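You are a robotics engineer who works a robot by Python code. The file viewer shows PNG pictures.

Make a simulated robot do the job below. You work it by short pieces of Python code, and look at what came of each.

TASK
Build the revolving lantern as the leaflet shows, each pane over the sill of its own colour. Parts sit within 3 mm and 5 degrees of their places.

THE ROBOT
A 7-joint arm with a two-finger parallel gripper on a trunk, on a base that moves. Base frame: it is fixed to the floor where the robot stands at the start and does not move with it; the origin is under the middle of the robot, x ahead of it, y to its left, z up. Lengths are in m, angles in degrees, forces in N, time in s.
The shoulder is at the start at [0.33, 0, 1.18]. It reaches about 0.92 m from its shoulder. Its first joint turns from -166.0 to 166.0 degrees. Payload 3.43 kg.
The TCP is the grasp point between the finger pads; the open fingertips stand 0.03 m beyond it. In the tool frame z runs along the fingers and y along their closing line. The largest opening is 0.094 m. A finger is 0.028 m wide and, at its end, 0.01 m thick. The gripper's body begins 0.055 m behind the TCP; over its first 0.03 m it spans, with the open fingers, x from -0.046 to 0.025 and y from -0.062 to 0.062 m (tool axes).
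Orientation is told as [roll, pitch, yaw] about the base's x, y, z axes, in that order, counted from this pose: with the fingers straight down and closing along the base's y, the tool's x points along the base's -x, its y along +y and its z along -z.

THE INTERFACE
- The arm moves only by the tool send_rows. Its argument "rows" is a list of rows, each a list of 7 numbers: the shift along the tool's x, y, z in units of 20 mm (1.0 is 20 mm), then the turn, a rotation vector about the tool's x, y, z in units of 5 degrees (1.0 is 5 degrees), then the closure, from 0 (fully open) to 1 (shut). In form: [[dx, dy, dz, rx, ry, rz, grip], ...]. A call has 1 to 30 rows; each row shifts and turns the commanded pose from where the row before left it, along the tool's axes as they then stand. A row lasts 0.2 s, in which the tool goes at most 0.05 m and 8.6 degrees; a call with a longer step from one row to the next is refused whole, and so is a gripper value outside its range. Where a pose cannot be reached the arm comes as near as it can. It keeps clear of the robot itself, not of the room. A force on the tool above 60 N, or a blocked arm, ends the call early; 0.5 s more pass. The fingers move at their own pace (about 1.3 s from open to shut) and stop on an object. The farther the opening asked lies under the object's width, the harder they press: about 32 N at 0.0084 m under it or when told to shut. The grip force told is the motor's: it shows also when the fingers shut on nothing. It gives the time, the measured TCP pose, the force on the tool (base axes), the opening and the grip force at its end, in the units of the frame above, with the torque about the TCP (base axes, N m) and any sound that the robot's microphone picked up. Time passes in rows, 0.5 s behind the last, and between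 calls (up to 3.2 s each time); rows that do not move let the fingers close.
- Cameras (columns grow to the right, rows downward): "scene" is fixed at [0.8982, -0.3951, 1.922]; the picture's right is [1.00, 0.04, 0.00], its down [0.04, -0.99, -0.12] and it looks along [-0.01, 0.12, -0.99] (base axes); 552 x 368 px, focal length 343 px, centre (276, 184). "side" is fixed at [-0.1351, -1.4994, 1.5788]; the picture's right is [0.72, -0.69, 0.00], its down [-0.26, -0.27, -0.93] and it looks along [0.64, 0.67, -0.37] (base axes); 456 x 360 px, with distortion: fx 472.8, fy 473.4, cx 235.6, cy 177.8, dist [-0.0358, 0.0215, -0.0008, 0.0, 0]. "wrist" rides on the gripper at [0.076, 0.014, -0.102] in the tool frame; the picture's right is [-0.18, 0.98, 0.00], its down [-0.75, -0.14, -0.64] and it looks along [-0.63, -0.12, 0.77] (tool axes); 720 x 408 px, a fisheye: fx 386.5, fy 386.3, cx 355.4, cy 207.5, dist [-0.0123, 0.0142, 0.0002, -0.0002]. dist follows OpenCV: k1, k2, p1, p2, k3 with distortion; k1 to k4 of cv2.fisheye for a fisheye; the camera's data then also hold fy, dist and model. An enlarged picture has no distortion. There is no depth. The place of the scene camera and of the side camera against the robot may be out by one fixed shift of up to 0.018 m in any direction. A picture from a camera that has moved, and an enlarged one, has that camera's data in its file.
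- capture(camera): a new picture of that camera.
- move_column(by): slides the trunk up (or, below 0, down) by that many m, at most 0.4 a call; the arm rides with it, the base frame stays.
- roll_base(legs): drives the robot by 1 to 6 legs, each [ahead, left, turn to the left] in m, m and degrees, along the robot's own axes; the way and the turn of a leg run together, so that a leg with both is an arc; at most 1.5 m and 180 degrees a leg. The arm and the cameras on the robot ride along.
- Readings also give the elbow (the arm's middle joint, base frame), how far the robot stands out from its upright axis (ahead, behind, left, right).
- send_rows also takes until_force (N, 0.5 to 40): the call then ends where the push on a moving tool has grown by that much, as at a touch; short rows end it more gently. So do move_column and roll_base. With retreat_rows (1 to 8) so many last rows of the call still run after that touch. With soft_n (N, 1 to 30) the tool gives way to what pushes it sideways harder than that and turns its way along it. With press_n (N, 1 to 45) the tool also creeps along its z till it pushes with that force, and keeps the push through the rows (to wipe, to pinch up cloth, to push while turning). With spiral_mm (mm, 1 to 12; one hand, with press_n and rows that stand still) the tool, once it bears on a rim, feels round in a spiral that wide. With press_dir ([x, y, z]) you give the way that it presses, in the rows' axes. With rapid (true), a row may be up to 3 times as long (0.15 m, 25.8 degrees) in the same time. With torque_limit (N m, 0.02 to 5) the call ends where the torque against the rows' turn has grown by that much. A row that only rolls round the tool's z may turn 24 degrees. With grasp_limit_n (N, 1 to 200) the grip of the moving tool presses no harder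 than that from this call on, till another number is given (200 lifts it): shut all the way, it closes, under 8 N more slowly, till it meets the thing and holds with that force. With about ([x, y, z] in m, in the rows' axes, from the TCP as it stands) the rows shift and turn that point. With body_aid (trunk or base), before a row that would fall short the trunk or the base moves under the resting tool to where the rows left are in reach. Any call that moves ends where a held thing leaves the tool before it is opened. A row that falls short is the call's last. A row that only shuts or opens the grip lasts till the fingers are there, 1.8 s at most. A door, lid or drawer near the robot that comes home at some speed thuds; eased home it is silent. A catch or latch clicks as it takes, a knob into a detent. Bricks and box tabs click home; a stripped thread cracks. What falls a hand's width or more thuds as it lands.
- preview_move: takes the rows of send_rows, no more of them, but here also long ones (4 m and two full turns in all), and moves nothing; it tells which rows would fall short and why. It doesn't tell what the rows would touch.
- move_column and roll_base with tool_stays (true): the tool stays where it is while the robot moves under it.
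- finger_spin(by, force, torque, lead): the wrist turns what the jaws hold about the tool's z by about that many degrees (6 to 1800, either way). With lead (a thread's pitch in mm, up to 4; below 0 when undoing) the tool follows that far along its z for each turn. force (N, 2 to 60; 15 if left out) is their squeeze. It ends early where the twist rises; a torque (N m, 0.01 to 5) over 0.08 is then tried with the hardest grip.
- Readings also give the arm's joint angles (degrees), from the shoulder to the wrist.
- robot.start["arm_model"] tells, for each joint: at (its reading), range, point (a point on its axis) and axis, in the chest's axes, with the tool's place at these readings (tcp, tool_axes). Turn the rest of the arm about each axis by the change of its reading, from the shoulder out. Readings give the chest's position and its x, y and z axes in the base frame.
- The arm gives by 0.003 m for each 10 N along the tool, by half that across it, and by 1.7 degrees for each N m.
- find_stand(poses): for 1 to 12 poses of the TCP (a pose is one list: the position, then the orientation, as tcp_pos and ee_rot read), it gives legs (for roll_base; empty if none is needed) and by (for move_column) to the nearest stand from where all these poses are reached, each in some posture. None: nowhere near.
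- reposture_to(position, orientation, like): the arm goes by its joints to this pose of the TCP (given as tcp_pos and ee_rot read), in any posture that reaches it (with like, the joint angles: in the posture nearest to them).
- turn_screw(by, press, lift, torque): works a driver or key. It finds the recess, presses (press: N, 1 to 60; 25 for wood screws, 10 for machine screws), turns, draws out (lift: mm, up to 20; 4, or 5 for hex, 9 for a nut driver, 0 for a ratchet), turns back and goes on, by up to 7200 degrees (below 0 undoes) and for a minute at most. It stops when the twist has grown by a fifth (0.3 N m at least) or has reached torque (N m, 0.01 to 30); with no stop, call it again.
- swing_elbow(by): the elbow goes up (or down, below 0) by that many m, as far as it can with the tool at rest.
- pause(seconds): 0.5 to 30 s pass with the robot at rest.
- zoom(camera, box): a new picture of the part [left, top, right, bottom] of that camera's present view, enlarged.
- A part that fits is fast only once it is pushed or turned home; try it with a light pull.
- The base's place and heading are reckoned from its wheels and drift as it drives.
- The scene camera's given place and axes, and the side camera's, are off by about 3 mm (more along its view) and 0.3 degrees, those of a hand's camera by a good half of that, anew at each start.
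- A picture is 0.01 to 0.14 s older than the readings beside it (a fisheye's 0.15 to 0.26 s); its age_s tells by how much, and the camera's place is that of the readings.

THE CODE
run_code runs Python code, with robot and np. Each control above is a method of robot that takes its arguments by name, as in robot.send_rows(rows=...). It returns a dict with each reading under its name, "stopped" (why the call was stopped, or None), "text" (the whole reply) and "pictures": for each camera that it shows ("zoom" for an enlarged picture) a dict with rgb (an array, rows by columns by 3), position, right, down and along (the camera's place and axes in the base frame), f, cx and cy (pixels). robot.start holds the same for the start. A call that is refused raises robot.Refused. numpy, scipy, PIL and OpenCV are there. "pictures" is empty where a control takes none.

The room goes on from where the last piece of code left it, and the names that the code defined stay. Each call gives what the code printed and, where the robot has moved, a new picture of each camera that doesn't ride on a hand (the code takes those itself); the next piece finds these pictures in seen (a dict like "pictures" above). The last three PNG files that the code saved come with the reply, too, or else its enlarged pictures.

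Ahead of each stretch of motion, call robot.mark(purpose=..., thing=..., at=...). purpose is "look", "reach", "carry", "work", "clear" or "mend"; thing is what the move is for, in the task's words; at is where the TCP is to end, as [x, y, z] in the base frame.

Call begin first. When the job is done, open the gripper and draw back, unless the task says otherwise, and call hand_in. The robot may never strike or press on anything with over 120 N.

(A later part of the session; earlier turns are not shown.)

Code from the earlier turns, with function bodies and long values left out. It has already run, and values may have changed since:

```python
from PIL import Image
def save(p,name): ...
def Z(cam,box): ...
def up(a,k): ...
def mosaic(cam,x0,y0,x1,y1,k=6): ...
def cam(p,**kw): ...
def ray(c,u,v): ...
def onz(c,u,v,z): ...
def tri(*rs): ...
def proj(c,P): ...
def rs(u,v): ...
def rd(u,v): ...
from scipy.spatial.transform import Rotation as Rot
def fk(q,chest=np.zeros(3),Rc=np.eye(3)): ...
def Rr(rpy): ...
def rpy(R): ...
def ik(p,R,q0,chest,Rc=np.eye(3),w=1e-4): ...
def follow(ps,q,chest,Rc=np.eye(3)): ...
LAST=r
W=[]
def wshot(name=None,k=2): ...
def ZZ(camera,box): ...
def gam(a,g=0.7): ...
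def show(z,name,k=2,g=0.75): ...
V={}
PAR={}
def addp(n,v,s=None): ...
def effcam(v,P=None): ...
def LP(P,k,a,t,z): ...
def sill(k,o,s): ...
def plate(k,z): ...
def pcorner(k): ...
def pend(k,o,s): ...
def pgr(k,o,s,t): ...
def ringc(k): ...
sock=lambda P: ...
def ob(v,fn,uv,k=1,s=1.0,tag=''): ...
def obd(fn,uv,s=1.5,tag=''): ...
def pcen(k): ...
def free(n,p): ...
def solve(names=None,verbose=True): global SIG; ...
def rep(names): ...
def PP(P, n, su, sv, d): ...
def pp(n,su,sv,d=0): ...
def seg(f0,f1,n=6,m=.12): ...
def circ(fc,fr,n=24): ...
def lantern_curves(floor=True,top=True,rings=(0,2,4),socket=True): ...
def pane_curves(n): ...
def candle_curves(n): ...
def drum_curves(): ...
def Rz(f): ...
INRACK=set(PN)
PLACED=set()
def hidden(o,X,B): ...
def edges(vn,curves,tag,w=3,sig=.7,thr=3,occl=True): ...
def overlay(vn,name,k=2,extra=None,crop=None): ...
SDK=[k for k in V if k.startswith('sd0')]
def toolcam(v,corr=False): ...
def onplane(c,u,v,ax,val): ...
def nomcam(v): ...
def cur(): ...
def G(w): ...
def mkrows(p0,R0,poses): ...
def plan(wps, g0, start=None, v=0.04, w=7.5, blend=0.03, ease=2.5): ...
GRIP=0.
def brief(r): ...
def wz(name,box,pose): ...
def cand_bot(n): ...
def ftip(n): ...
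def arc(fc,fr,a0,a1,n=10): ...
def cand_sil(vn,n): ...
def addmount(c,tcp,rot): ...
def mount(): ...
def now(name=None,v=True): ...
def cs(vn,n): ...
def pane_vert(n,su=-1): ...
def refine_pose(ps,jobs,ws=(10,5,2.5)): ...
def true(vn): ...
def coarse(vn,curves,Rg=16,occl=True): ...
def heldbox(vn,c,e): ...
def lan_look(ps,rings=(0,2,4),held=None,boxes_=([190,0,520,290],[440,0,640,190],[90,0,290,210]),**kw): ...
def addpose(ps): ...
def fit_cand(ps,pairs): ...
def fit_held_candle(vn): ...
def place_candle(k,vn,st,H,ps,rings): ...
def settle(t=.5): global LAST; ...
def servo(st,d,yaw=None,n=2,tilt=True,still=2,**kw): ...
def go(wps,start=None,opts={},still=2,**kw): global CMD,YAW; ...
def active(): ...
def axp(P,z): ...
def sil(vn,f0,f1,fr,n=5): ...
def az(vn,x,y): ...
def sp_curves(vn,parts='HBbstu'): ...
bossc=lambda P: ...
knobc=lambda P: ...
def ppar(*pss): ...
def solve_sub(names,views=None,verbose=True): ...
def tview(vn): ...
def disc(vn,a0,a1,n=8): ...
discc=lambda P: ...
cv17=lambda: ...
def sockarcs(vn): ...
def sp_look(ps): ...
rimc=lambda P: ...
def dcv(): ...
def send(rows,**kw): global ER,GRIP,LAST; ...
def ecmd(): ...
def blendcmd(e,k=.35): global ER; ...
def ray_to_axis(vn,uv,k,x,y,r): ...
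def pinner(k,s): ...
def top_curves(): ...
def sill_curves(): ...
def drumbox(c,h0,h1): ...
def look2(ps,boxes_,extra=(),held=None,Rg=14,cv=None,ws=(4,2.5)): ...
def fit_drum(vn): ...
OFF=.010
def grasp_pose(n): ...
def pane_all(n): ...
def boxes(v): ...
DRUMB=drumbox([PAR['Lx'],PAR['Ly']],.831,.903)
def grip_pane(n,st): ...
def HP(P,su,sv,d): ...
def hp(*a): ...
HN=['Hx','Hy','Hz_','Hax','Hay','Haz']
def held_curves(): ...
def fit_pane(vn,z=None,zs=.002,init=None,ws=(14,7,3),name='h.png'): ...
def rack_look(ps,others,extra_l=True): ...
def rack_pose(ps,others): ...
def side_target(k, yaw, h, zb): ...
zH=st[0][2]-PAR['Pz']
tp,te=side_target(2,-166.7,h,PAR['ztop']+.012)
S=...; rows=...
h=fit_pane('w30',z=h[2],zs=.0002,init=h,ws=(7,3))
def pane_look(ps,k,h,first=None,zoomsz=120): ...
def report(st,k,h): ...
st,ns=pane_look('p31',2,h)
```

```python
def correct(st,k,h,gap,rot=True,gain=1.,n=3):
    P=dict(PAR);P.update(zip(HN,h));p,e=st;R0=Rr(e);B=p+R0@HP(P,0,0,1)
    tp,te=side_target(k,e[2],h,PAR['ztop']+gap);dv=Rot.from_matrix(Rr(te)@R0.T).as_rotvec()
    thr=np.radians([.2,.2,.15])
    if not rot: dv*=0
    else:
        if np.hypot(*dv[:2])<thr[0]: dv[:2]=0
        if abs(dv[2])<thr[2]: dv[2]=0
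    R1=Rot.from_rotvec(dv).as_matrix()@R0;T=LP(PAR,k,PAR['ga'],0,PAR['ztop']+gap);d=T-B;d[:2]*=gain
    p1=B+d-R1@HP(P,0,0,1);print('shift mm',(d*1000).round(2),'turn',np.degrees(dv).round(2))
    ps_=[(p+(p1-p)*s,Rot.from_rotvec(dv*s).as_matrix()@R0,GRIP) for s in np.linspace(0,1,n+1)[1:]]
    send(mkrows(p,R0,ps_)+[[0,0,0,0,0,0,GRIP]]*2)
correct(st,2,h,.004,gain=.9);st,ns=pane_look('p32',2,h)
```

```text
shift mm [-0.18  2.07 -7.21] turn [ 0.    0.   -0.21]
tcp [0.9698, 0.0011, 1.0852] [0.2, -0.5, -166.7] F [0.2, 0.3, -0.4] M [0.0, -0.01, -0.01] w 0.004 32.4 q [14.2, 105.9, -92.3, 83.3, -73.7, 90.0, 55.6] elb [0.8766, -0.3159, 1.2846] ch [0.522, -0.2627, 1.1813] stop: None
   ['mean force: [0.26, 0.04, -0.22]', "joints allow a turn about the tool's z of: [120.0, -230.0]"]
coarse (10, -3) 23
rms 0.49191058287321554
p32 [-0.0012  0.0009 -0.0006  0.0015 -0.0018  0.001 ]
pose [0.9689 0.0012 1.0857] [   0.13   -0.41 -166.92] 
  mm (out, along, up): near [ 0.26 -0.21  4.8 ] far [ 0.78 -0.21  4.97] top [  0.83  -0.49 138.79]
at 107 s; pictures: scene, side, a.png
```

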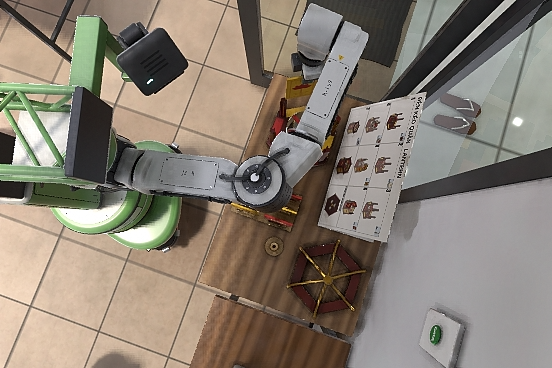

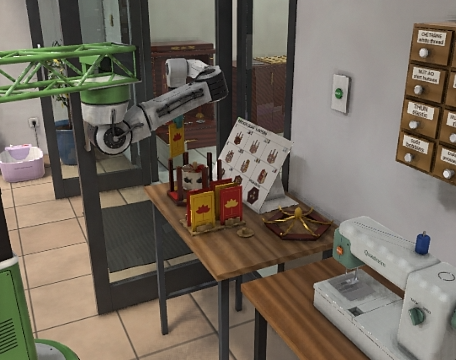

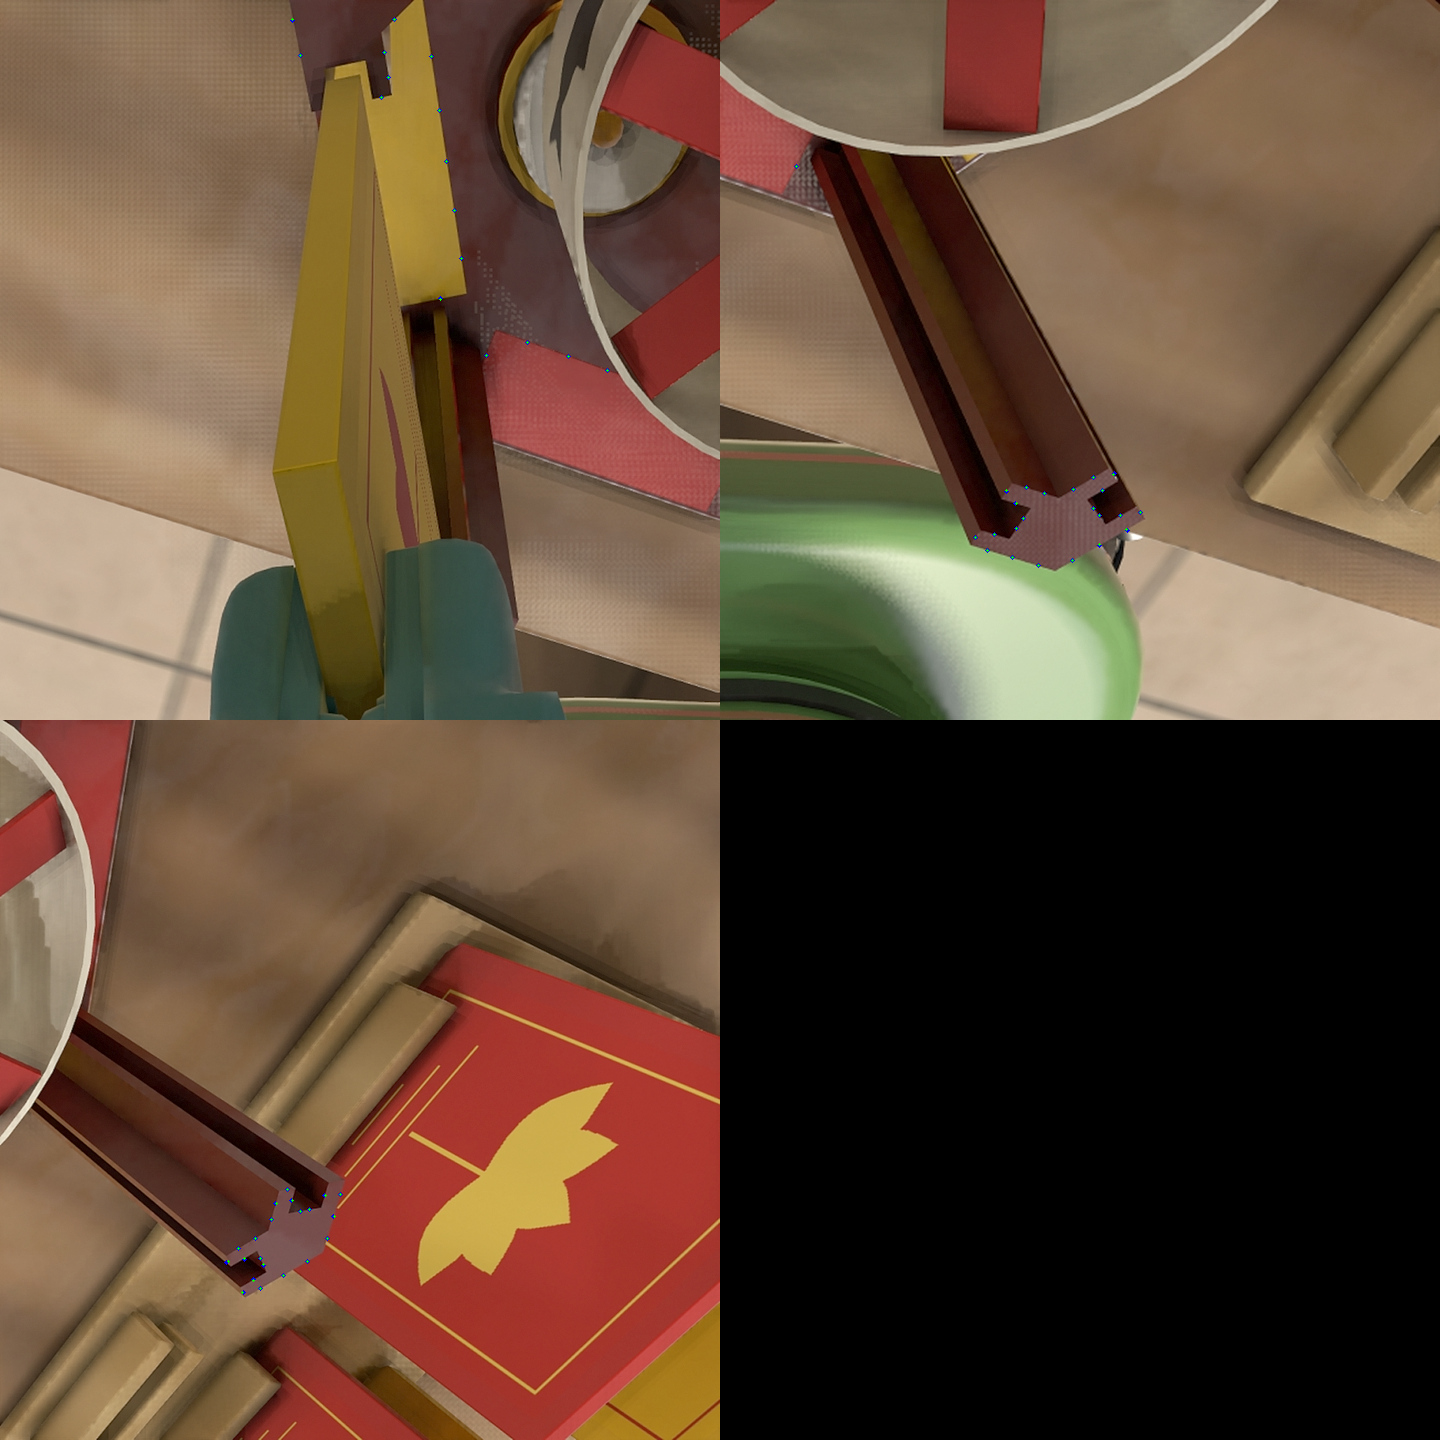

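```python
def feed(st,k,h,depth,trim=None,f=3,step=.004,first=.003):
    o=report(st,k,h);p,e=st;R0=Rr(e);Rk=Rz(PAR['Lphi']+k*np.pi/3)
    t=Rk@np.array([*(trim if trim is not None else (0,0)),0])/1000
    tot=(o[0][2]+o[1][2])/2000+depth;zs=[first*.5,first]+list(np.linspace(first,tot,int(np.ceil((tot-first)/step))+1)[1:])
    r=send(mkrows(p,R0,[(p+t*min(1,z/first)+[0,0,-z],R0,GRIP) for z in zs]),until_force=f);settle();return r
robot.mark(purpose='work',thing='yellow pane',at=[st[0][0],st[0][1],.942])
r=feed(st,2,h,.015,trim=(-.35,.1));st,ns=pane_look('p33',2,h)
```

```text
pose [0.9689 0.0012 1.0857] [   0.13   -0.41 -166.92] 
  mm (out, along, up): near [ 0.26 -0.21  4.8 ] far [ 0.78 -0.21  4.97] top [  0.83  -0.49 138.79]
tcp [0.9693, 0.0024, 1.068] [0.3, -0.5, -166.7] F [-0.3, -0.7, -0.5] M [-0.04, 0.02, 0.03] w 0.004 32.0 q [14.2, 104.5, -93.5, 84.1, -75.0, 88.5, 56.0] elb [0.8778, -0.3152, 1.2719] ch [0.522, -0.2627, 1.1813] stop: None
   ["joints allow a turn about the tool's z of: [120.0, -230.0]"]
tcp [0.9693, 0.0022, 1.068] [0.2, -0.5, -166.7] F [0.8, 0.4, 0.8] M [0.05, 0.0, 0.01] w 0.004 31.8 q [14.2, 104.5, -93.5, 84.1, -75.0, 88.5, 56.0] elb [0.8793, -0.3144, 1.2736] ch [0.522, -0.2627, 1.1813] stop: None
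   ['mean force: [-0.16, -0.06, -0.1]']
coarse (6, 3) 22
rms 0.425086933232028
p33 [-0.0005 -0.0007  0.0003 -0.0006 -0.0005  0.    ]
pose [0.9692 0.0011 1.0663] [   0.11   -0.46 -166.9 ] 
  mm (out, along, up): near [  0.17  -0.34 -14.58] far [  0.65  -0.34 -14.33] top [  0.68  -0.73 119.45]
at 109 s; pictures: scene, side, a.png
```

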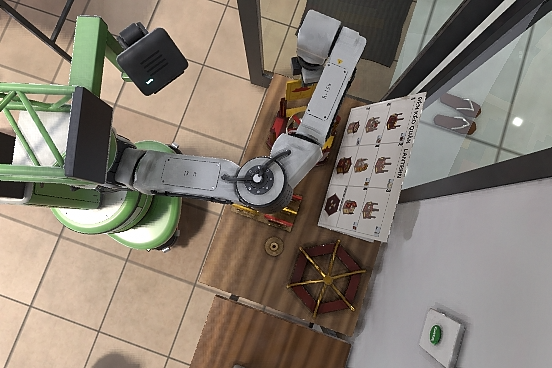

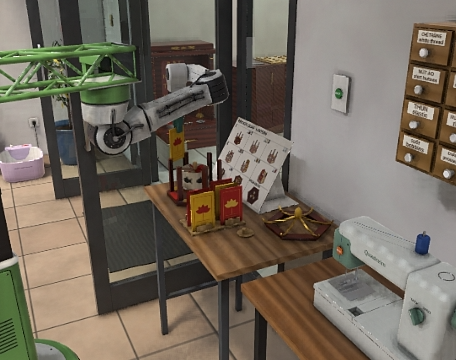

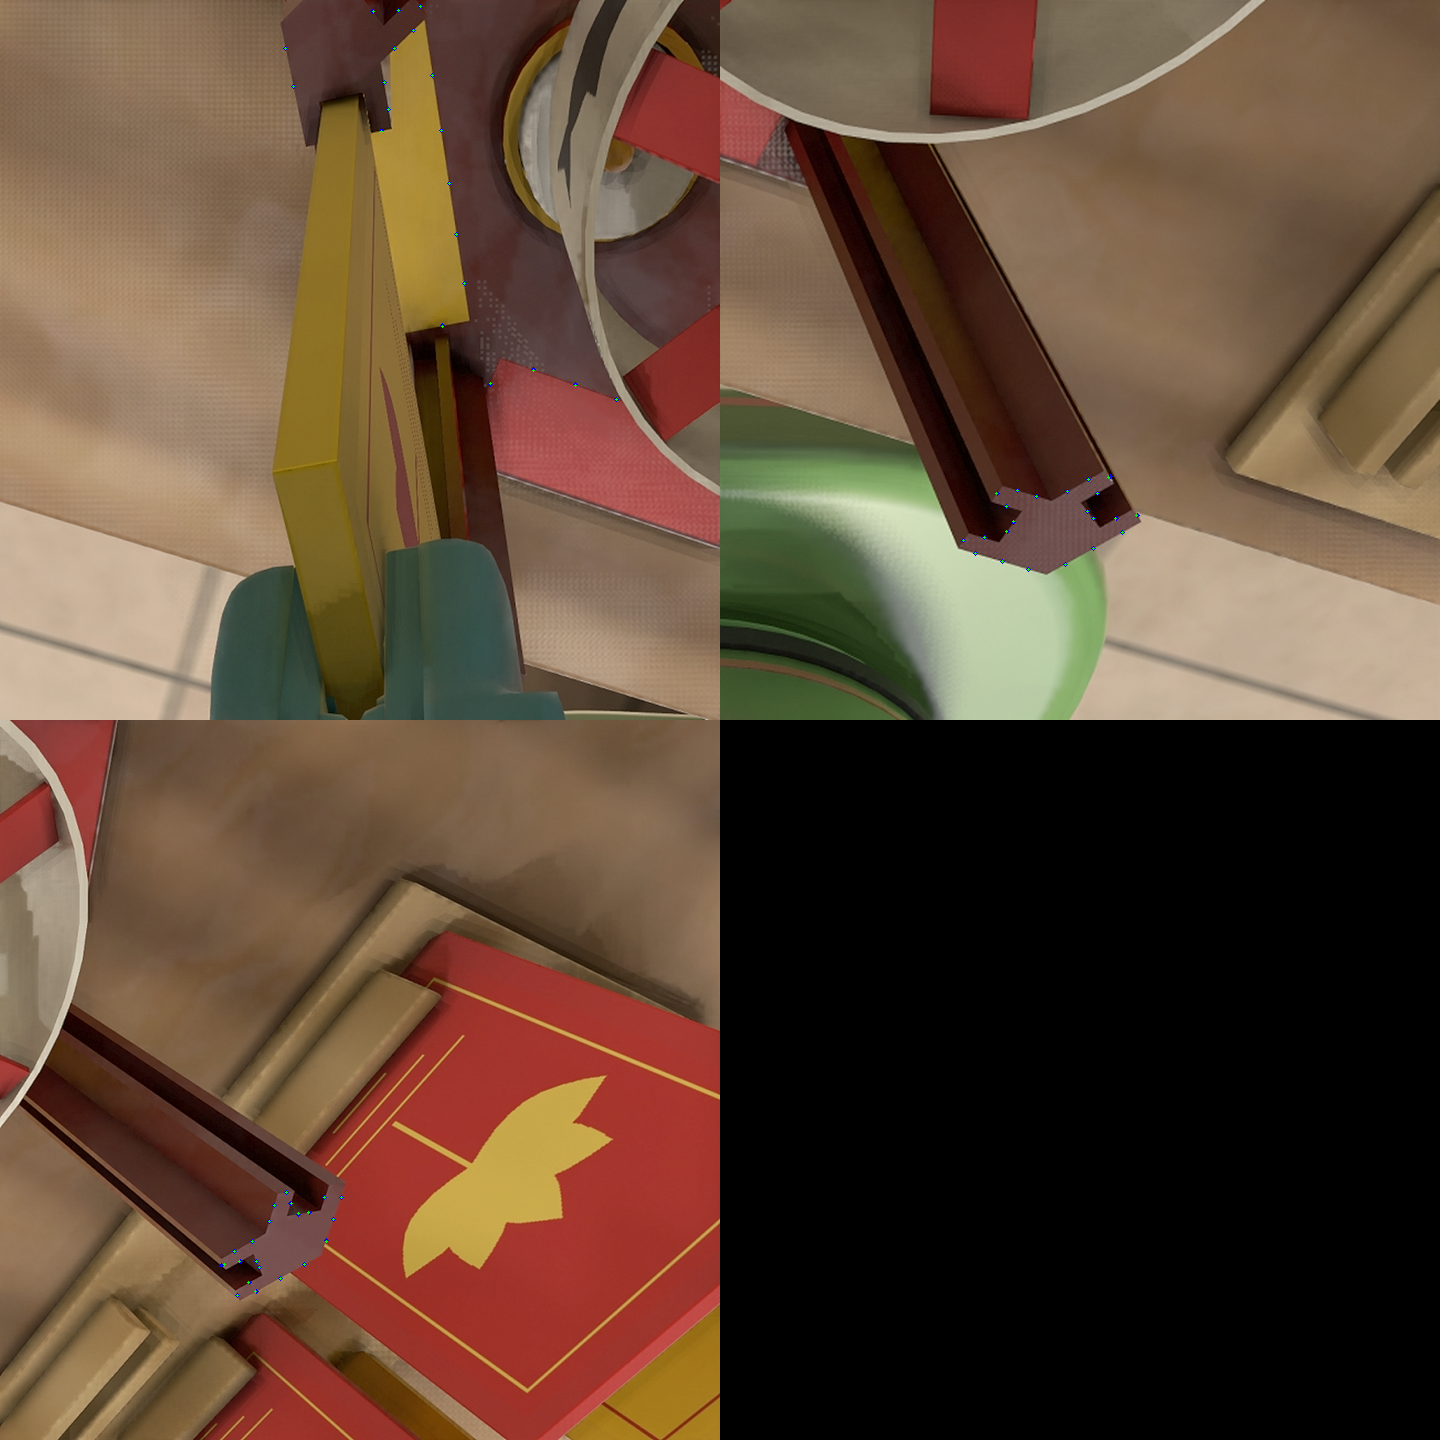

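```python
def slide(st,k,h,f=6):
    o=report(st,k,h);blendcmd(st[1],.4);p=st[0];R0=Rr(ecmd());Rk=Rz(PAR['Lphi']+k*np.pi/3)
    t=-Rk@np.array([o[2][0],o[2][1],0])/1000*.8
    tot=(o[0][2]+o[1][2])/2000+PAR['ztop']-PAR['zp']+.004;zs=np.linspace(0,tot,27)[1:]
    r=send(mkrows(p,R0,[(p+t*z/tot+[0,0,-z],R0,GRIP) for z in zs]),until_force=f);settle();return r
def end_look(ps,k,h):
    now('w.png',v=False);names=[]
    for i,b in enumerate(([230,0,490,260],[460,0,720,260],[0,0,260,260])):
        n=f'{ps}v{i}';wz(n,b,ps);names.append(n);V[n]['extra']=list(DRUMB);heldbox(n,[h[0],h[1],h[2]+.067],[.0455,.0045,.068])
    cv=top_curves()+sill_curves();coarse(names[0],cv,Rg=14)
    refine_pose(ps,[(v,cv,'L',dict(sig=1)) for v in names],ws=(6,3));st=true(names[0]);report(st,k,h);overlay(names[0],'a.png',1.5);return st
r=slide(st,2,h);st=end_look('p34',2,h)
```

```text
pose [0.9692 0.0011 1.0663] [   0.11   -0.46 -166.9 ] 
  mm (out, along, up): near [  0.17  -0.34 -14.58] far [  0.65  -0.34 -14.33] top [  0.68  -0.73 119.45]
   off commanded [ 0.06  0.12 -0.21]
tcp [0.9698, 0.0019, 0.9453] [0.3, -0.5, -166.7] F [0.0, -0.6, 1.2] M [-0.04, 0.0, 0.01] w 0.004 32.2 q [13.3, 95.2, -101.4, 85.3, -83.4, 79.5, 57.7] elb [0.8895, -0.3134, 1.2093] ch [0.522, -0.2627, 1.1812] stop: stopped in row 26: the force on the tool changed by as much as was asked; the commanded pose now lies on the row's line, as far along as the tool got
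   ["joints allow a turn about the tool's z of: [110.0, -230.0]", "stopped in row 26: the force on the tool changed by as much as was asked; the commanded pose now lies on the row's line, as far along as the tool got"]
tcp [0.9698, 0.0018, 0.9452] [0.3, -0.4, -166.7] F [-0.5, -0.7, 2.9] M [0.0, -0.02, -0.02] w 0.004 32.1 q [13.3, 95.2, -101.4, 85.4, -83.5, 79.5, 57.7] elb [0.8895, -0.3134, 1.2093] ch [0.522, -0.2627, 1.1813] stop: None
   ['mean force: [-0.27, -0.19, 1.71]']
coarse (5, 4) 25
rms 0.4769834048649386
p34 [-0.0004 -0.0003 -0.0007 -0.0005  0.0002 -0.0016]
pose [0.9696 0.0009 0.9454] [   0.14   -0.44 -166.87] 
  mm (out, along, up): near [  -0.2    -0.74 -135.49] far [   0.23   -0.74 -135.27] top [ 0.34 -1.09 -1.47]
at 116 s; pictures: scene, side, w.png, a.png
```

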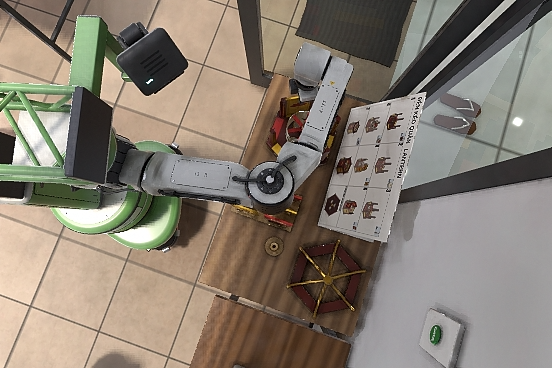

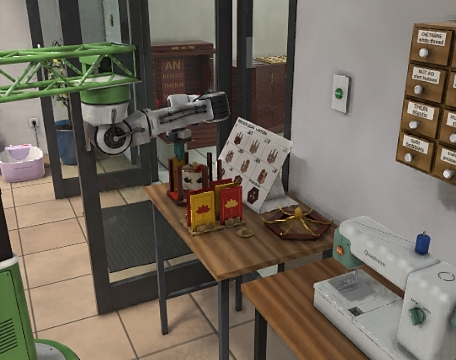

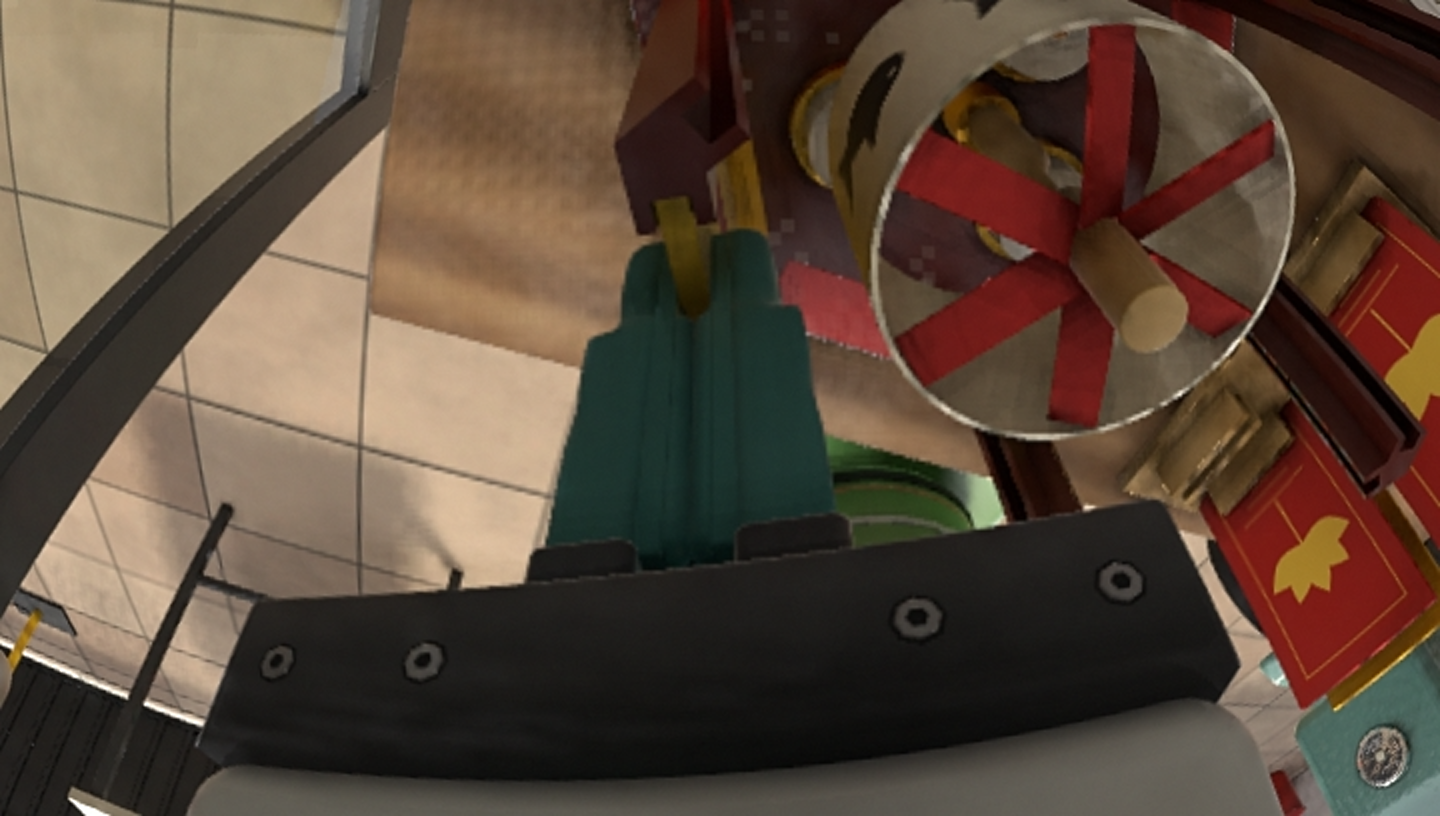

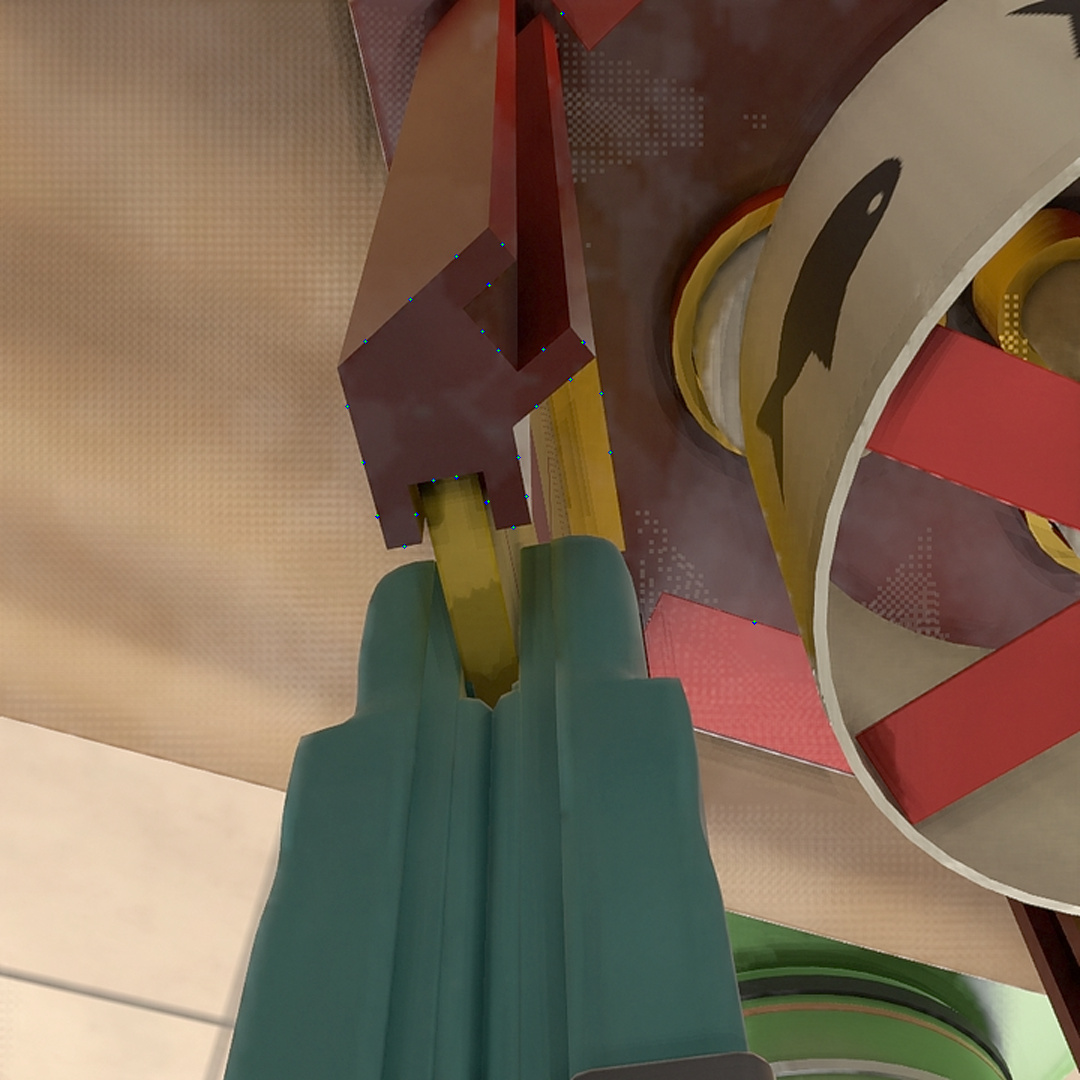

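```python
V['sd2']=ZZ('side',[176,190,252,250]);V['sd3']=ZZ('side',[150,150,226,210]);V['sc2']=ZZ('scene',[256,90,348,151.33])
ex=np.array([PP(PAR,n,su,sv,d) for n in('Y3','R3','R2') for su in(-1,1) for sv in(-1,1) for d in(0,1,1.03)])
overlay('sd2','a.png',4,extra=ex,crop=[40,60,430,290])
ex=np.array([LP(PAR,2,PAR['ga']-.0025,t,PAR['zp']) for t in np.linspace(-.039,.039,9)])
overlay('sd3','b.png',4,extra=ex,crop=[80,40,330,330]);overlay('sc2','c.png',3,extra=ex,crop=[60,30,420,260])
```

```text
at 116 s; pictures: a.png, b.png, c.png
```

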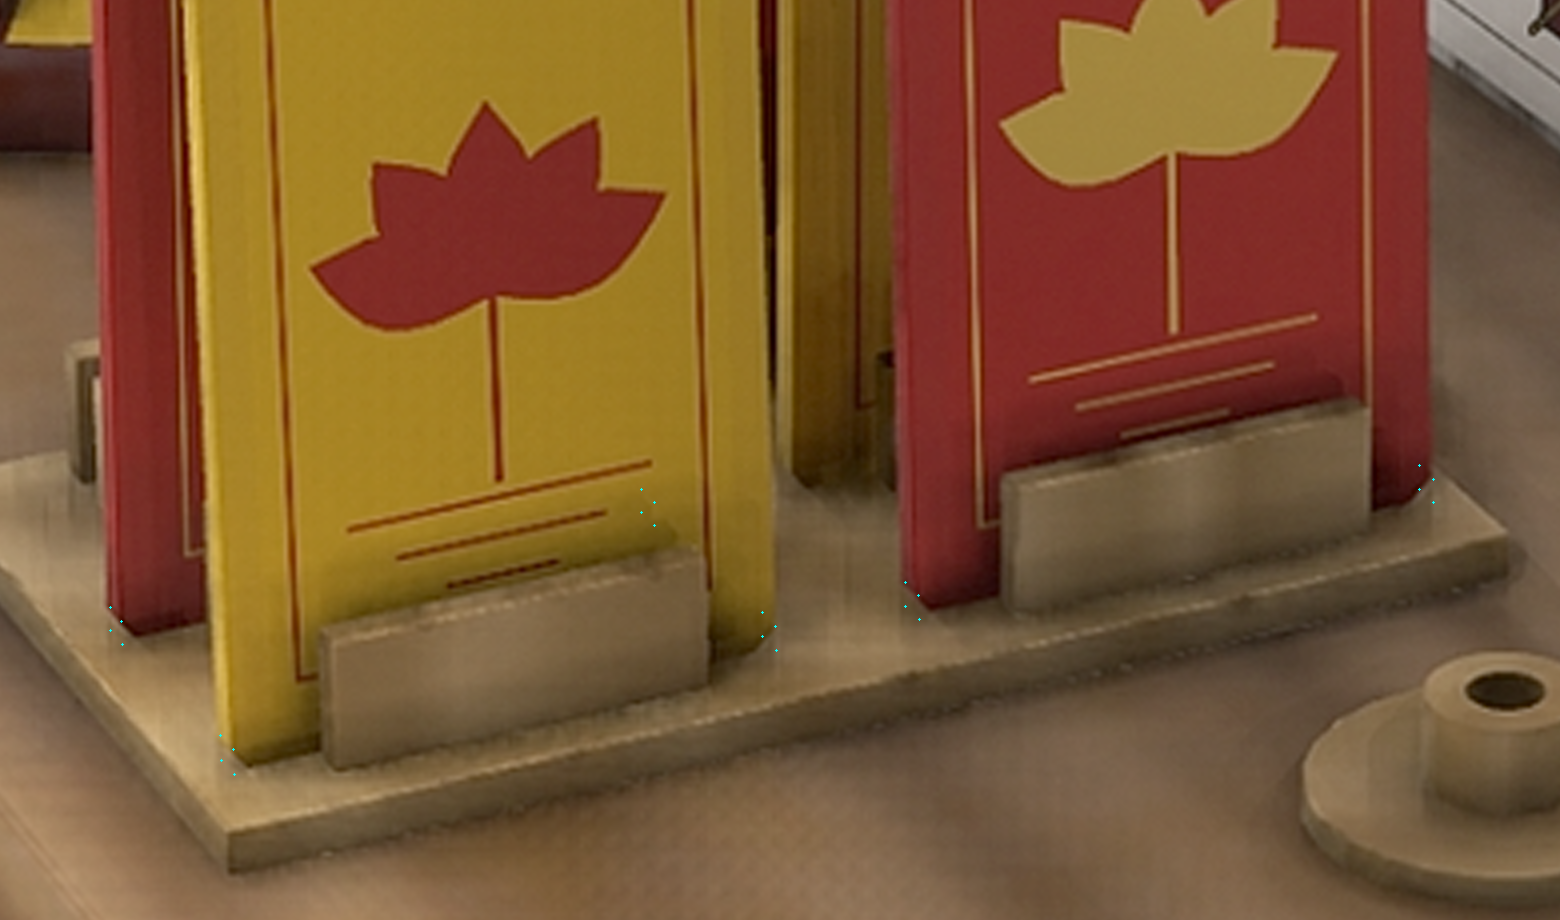

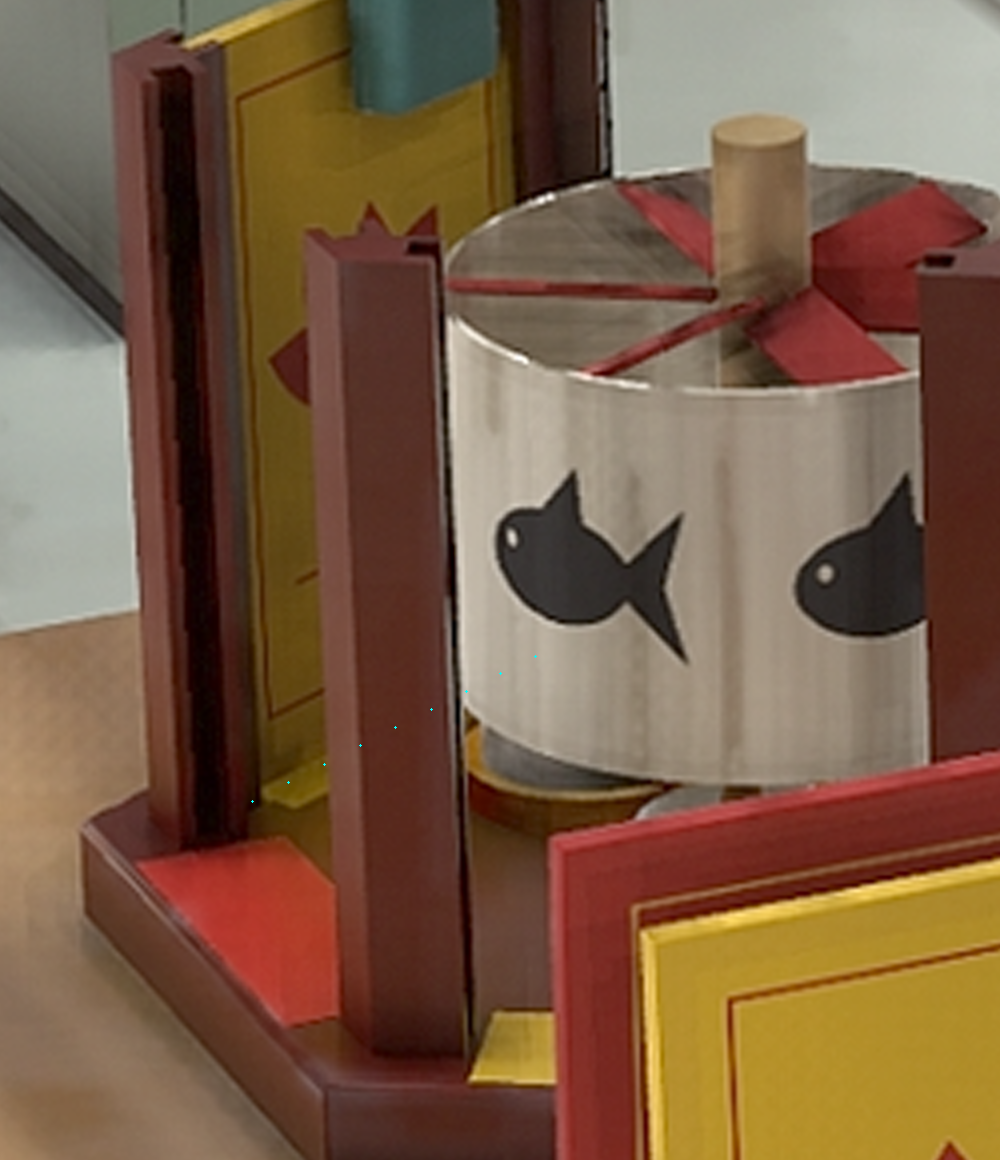

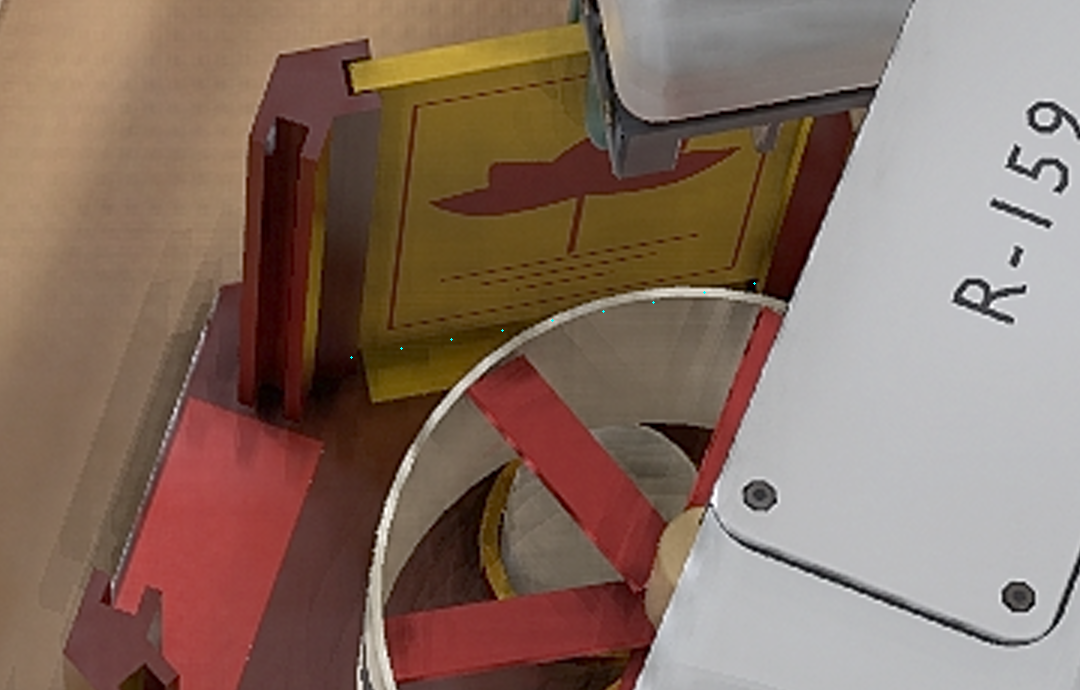

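```python
PLACED.add(2);blendcmd(st[1])
def to_pane(st,n,col):
    robot.mark(purpose='clear',thing=LASTTHING,at=[st[0][0],st[0][1],1.0])
    send([[0,0,0,0,0,0,G(.022)]])
    gp,gy=grasp_pose(n)
    robot.mark(purpose='reach',thing=col+' pane',at=list(gp))
    e0=ecmd()
    go([(st[0][0],st[0][1],1.005,e0,G(.022)),(gp[0],gp[1],1.005,gy,G(.026)),(gp[0],gp[1],.966,gy,G(.026))],start=(st[0],e0),blend=[.025,.03])
def hover_pose(ps,n):
    now('w.png',v=False)
    wz(ps+'c',[205,0,505,300],ps);wz(ps+'r',[380,0,620,240],ps);b=wz(ps+'l',[60,0,330,270],ps);b['extra']=DRUMB
    coarse(ps+'c',[g for m in INRACK for g in pane_all(m)],Rg=12)
    for w_ in(5,3):
        for vn in(ps+'c',ps+'r',ps+'l'):
            for m in INRACK: edges(vn,pane_all(m),m,w=w_,sig=1)
        edges(ps+'l',top_curves()+sill_curves(),'L',w=w_,sig=1)
        solve_sub(ppar(ps),[ps+'c',ps+'r',ps+'l'],verbose=w_==3)
    st=true(ps+'c');blendcmd(st[1]);print(st,'to grasp',grasp_pose(n)[0]-st[0]);overlay(ps+'c','a.png',1.5);return st
LASTTHING='yellow pane'
to_pane(st,'Y2','yellow');st=hover_pose('p35','Y2')
```

```text
off commanded [ 0.02  0.05 -0.1 ]
tcp [0.97, 0.0019, 0.9448] [0.3, -0.5, -166.7] F [0.1, 0.4, -0.3] M [0.0, 0.01, 0.01] w 0.0217 0.0 q [13.3, 95.2, -101.5, 85.3, -83.5, 79.4, 57.6] elb [0.8895, -0.3134, 1.2093] ch [0.522, -0.2627, 1.1813] stop: None
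   ['mean force: [-0.26, -0.15, 0.39]', "joints allow a turn about the tool's z of: [110.0, -230.0]"]
tcp [0.9334, -0.3399, 0.9656] [0.0, 0.2, 163.1] F [-0.4, -0.8, 1.3] M [0.02, 0.02, 0.01] w 0.0259 0.1 q [64.2, 99.5, -99.8, 108.4, -84.1, 77.7, 59.5] elb [0.7132, -0.5816, 1.235] ch [0.522, -0.2629, 1.181] stop: None
   ['mean force: [-0.16, -0.32, -0.56]', "joints allow a turn about the tool's z of: [110.0, -230.0]"]
   aim [   0.9326   -0.3378    0.966     0.        0.     -196.9551] 15 rows
coarse (-5, 3) 91
rms 0.6625629989450131
   off commanded [-0.17 -0.04  0.12]
(array([ 0.9337, -0.3398,  0.9666]), array([   0.1479,    0.0819, -196.8314])) to grasp [-0.0012  0.002  -0.0333]
at 120 s; pictures: scene, side, w.png, a.png
```

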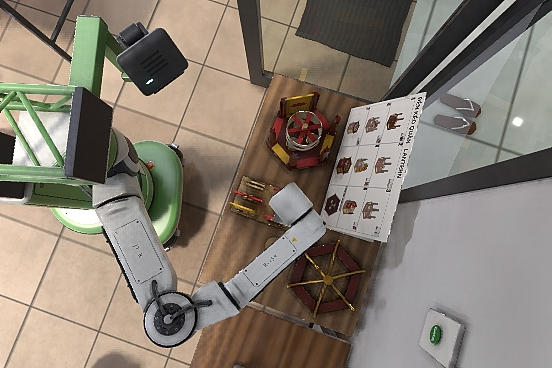

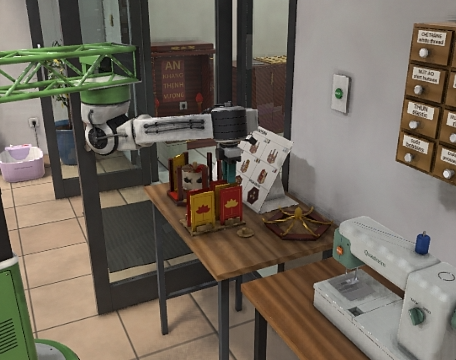

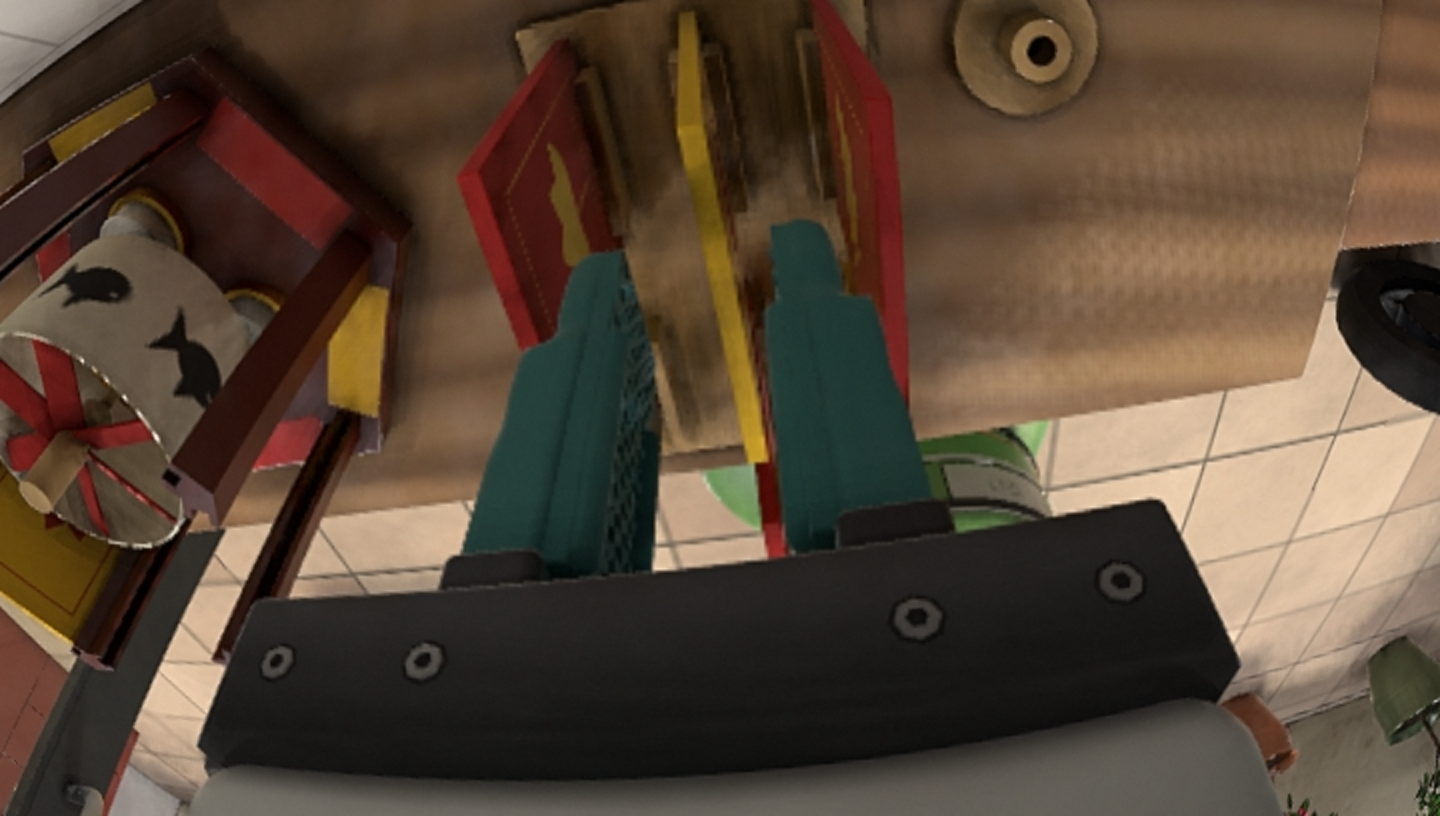

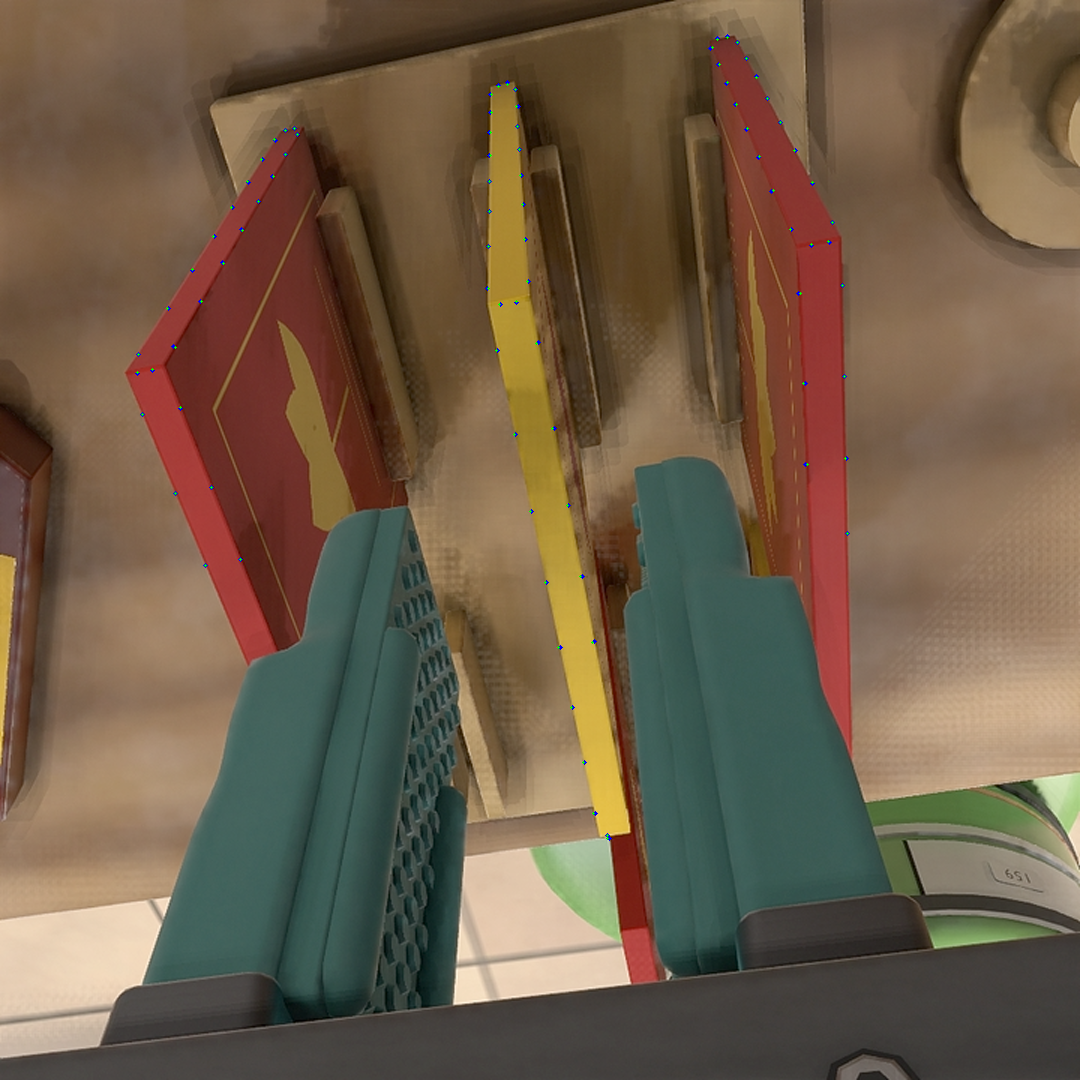

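```python
def grip_pane(n,st):
    gp,gy=grasp_pose(n);p,e=st;R0=Rr(e);e1=e.copy()
    if abs(gy-e[2])>.3: e1[2]=gy
    if np.hypot(*e[:2])>.35: e1[:2]=e[:2]*.3
    d=gp-p;d[:2]*=.85
    ps_=[(p+d*np.array([min(1,s*2.2)]*2+[s]),Rr(e+(e1-e)*min(1,s*2)),GRIP) for s in(.25,.65,.92,1)]
    send(mkrows(p,R0,ps_)+[[0,0,0,0,0,0,1.]]*2)
def rack_pose(ps):
    wz(ps+'c',[205,0,505,300],ps);heldbox(ps+'c',[-OFF,0,.075],[.046,.005,.07]);wz(ps+'r',[380,0,620,240],ps);b=wz(ps+'l',[20,0,290,270],ps);b['extra']=DRUMB
    cv=[g for m in INRACK for g in pane_all(m)]+top_curves()+sill_curves()
    refine_pose(ps,[(ps+v,cv,'X',dict(sig=1)) for v in 'crl'],ws=(8,4,2.5));return true(ps+'c')
def pick_carry(n,col,k,yaw,st,ps):
    grip_pane(n,st);now(v=False);INRACK.discard(n)
    assert .003<LAST['grip_width']<.0055,LAST['grip_width']
    st=rack_pose(ps);blendcmd(st[1]);zH=st[0][2]-PAR['Pz'];print(st,'z in hand',zH)
    wz(ps+'h',[270,0,430,160],ps);h=fit_pane(ps+'h',z=zH,zs=.0003,name='b.png')
    hh=list(h);hh[3]=0;hh[5]*=.5
    tp,te=side_target(k,yaw,hh,PAR['ztop']+.016)
    robot.mark(purpose='carry',thing=col+' pane',at=[tp[0],tp[1],.945])
    e0=ecmd();go([(st[0][0],st[0][1],1.118,e0,1),(tp[0],tp[1],1.122,te,1),(*tp,te,1)],start=(st[0],e0),blend=[.025,.02],ease=3)
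    now('w.png');wz(ps+'1h',[270,0,430,160],ps+'1');h=fit_pane(ps+'1h',z=h[2],zs=.0002,init=h,ws=(7,3))
    st,ns=pane_look(ps+'1',k,h);blendcmd(st[1]);return st,h
solve_sub([n+s for n in('R1','Y2','R3') for s in 'xyfl']+ppar('p35','p16'),['p35c','p35r','p35l','w16_p','w16','w16_d','w0_rack','sc0']+SDK);st=true('p35c');rep([n+s for n in('R1','Y2','R3') for s in 'xyfl'])
st,h=pick_carry('Y2','yellow',0,-106.7,st,'p36')
```

```text
rms 0.5438879673086314
{'R1x': ((0.935), (0.0001)), 'R1y': ((-0.2959), (0.0001)), 'R1f': ((-0.2962), (0.0023)), 'R1l': ((-0.0325), (0.0014)), 'Y2x': ((0.9218), (0.0001)), 'Y2y': ((-0.339), (0.0001)), 'Y2f': ((-0.2957), (0.0018)), 'Y2l': ((-0.0314), (0.0014)), 'R3x': ((0.9113), (0.0001)), 'R3y': ((-0.3734), (0.0001)), 'R3f': ((-0.296), (0.0019)), 'R3l': ((0.0339), (0.0011))}
tcp [0.9306, -0.3354, 0.9343] [0.0, 0.2, 163.1] F [-0.2, -0.4, -0.9] M [-0.02, 0.03, 0.0] w 0.0037 32.4 q [63.4, 97.1, -102.8, 108.7, -87.4, 75.6, 61.0] elb [0.7189, -0.5767, 1.2207] ch [0.522, -0.2628, 1.181] stop: None
   ['mean force: [-0.3, -0.48, 0.02]', "joints allow a turn about the tool's z of: [110.0, -230.0]"]
rms 0.5607443505023018
p36 [-0.0006 -0.0006  0.0002  0.0026  0.0008  0.0011]
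   off commanded [-0.09 -0.19 -0.02]
(array([ 0.9302, -0.3355,  0.9345]), array([   0.0857,    0.2368, -196.9342])) z in hand 0.009140649347330387
rms 1.0230411607315453
{'Hx': ((-0.007), (0.0001)), 'Hy': ((0.0005), (0.0001)), 'Hz_': ((0.0087), (0.0003)), 'Hax': ((0.0021), (0.0004)), 'Hay': ((-0.0125), (0.0007)), 'Haz': ((0.0055), (0.0022))}
tcp [1.0667, -0.1061, 1.0981] [0.0, 0.6, -106.4] F [-0.5, 0.9, 0.4] M [-0.01, -0.02, 0.0] w 0.0037 31.7 q [23.0, 103.4, -89.8, 70.8, -77.2, 94.0, -25.4] elb [0.8666, -0.368, 1.2688] ch [0.522, -0.2627, 1.181] stop: None
   ['mean force: [-0.05, -0.2, -0.47]', "joints allow a turn about the tool's z of: [200.0, -140.0]"]
   aim [   1.0647   -0.1068    1.098     0.001     0.7185 -106.5335] 22 rows
by cam [ 1.0669 -0.1045  1.0971] [   0.01    0.57 -106.44] read [1.0667, -0.1061, 1.0981] [0.0, 0.6, -106.4]
rms 0.8035085172400677
{'Hx': ((-0.0067), (0.0001)), 'Hy': ((0.0006), (0.0001)), 'Hz_': ((0.0085), (0.0002)), 'Hax': ((-0.0003), (0.0004)), 'Hay': ((-0.0036), (0.0006)), 'Haz': ((0.0033), (0.0021))}
coarse (-9, -11) 30
rms 0.5084271039279823
p361 [-0.      0.0014  0.0013 -0.0003  0.0021  0.0005]
pose [ 1.0663 -0.1064  1.097 ] [   0.12    0.54 -106.38] 
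  mm (out, along, up): near [ 1.83  1.87 15.53] far [ 2.02  1.87 15.03] top [  1.62   1.1  149.19]
   off commanded [-0.21 -0.06  0.15]
at 126 s; pictures: scene, side, w.png, h.png, a.png
```

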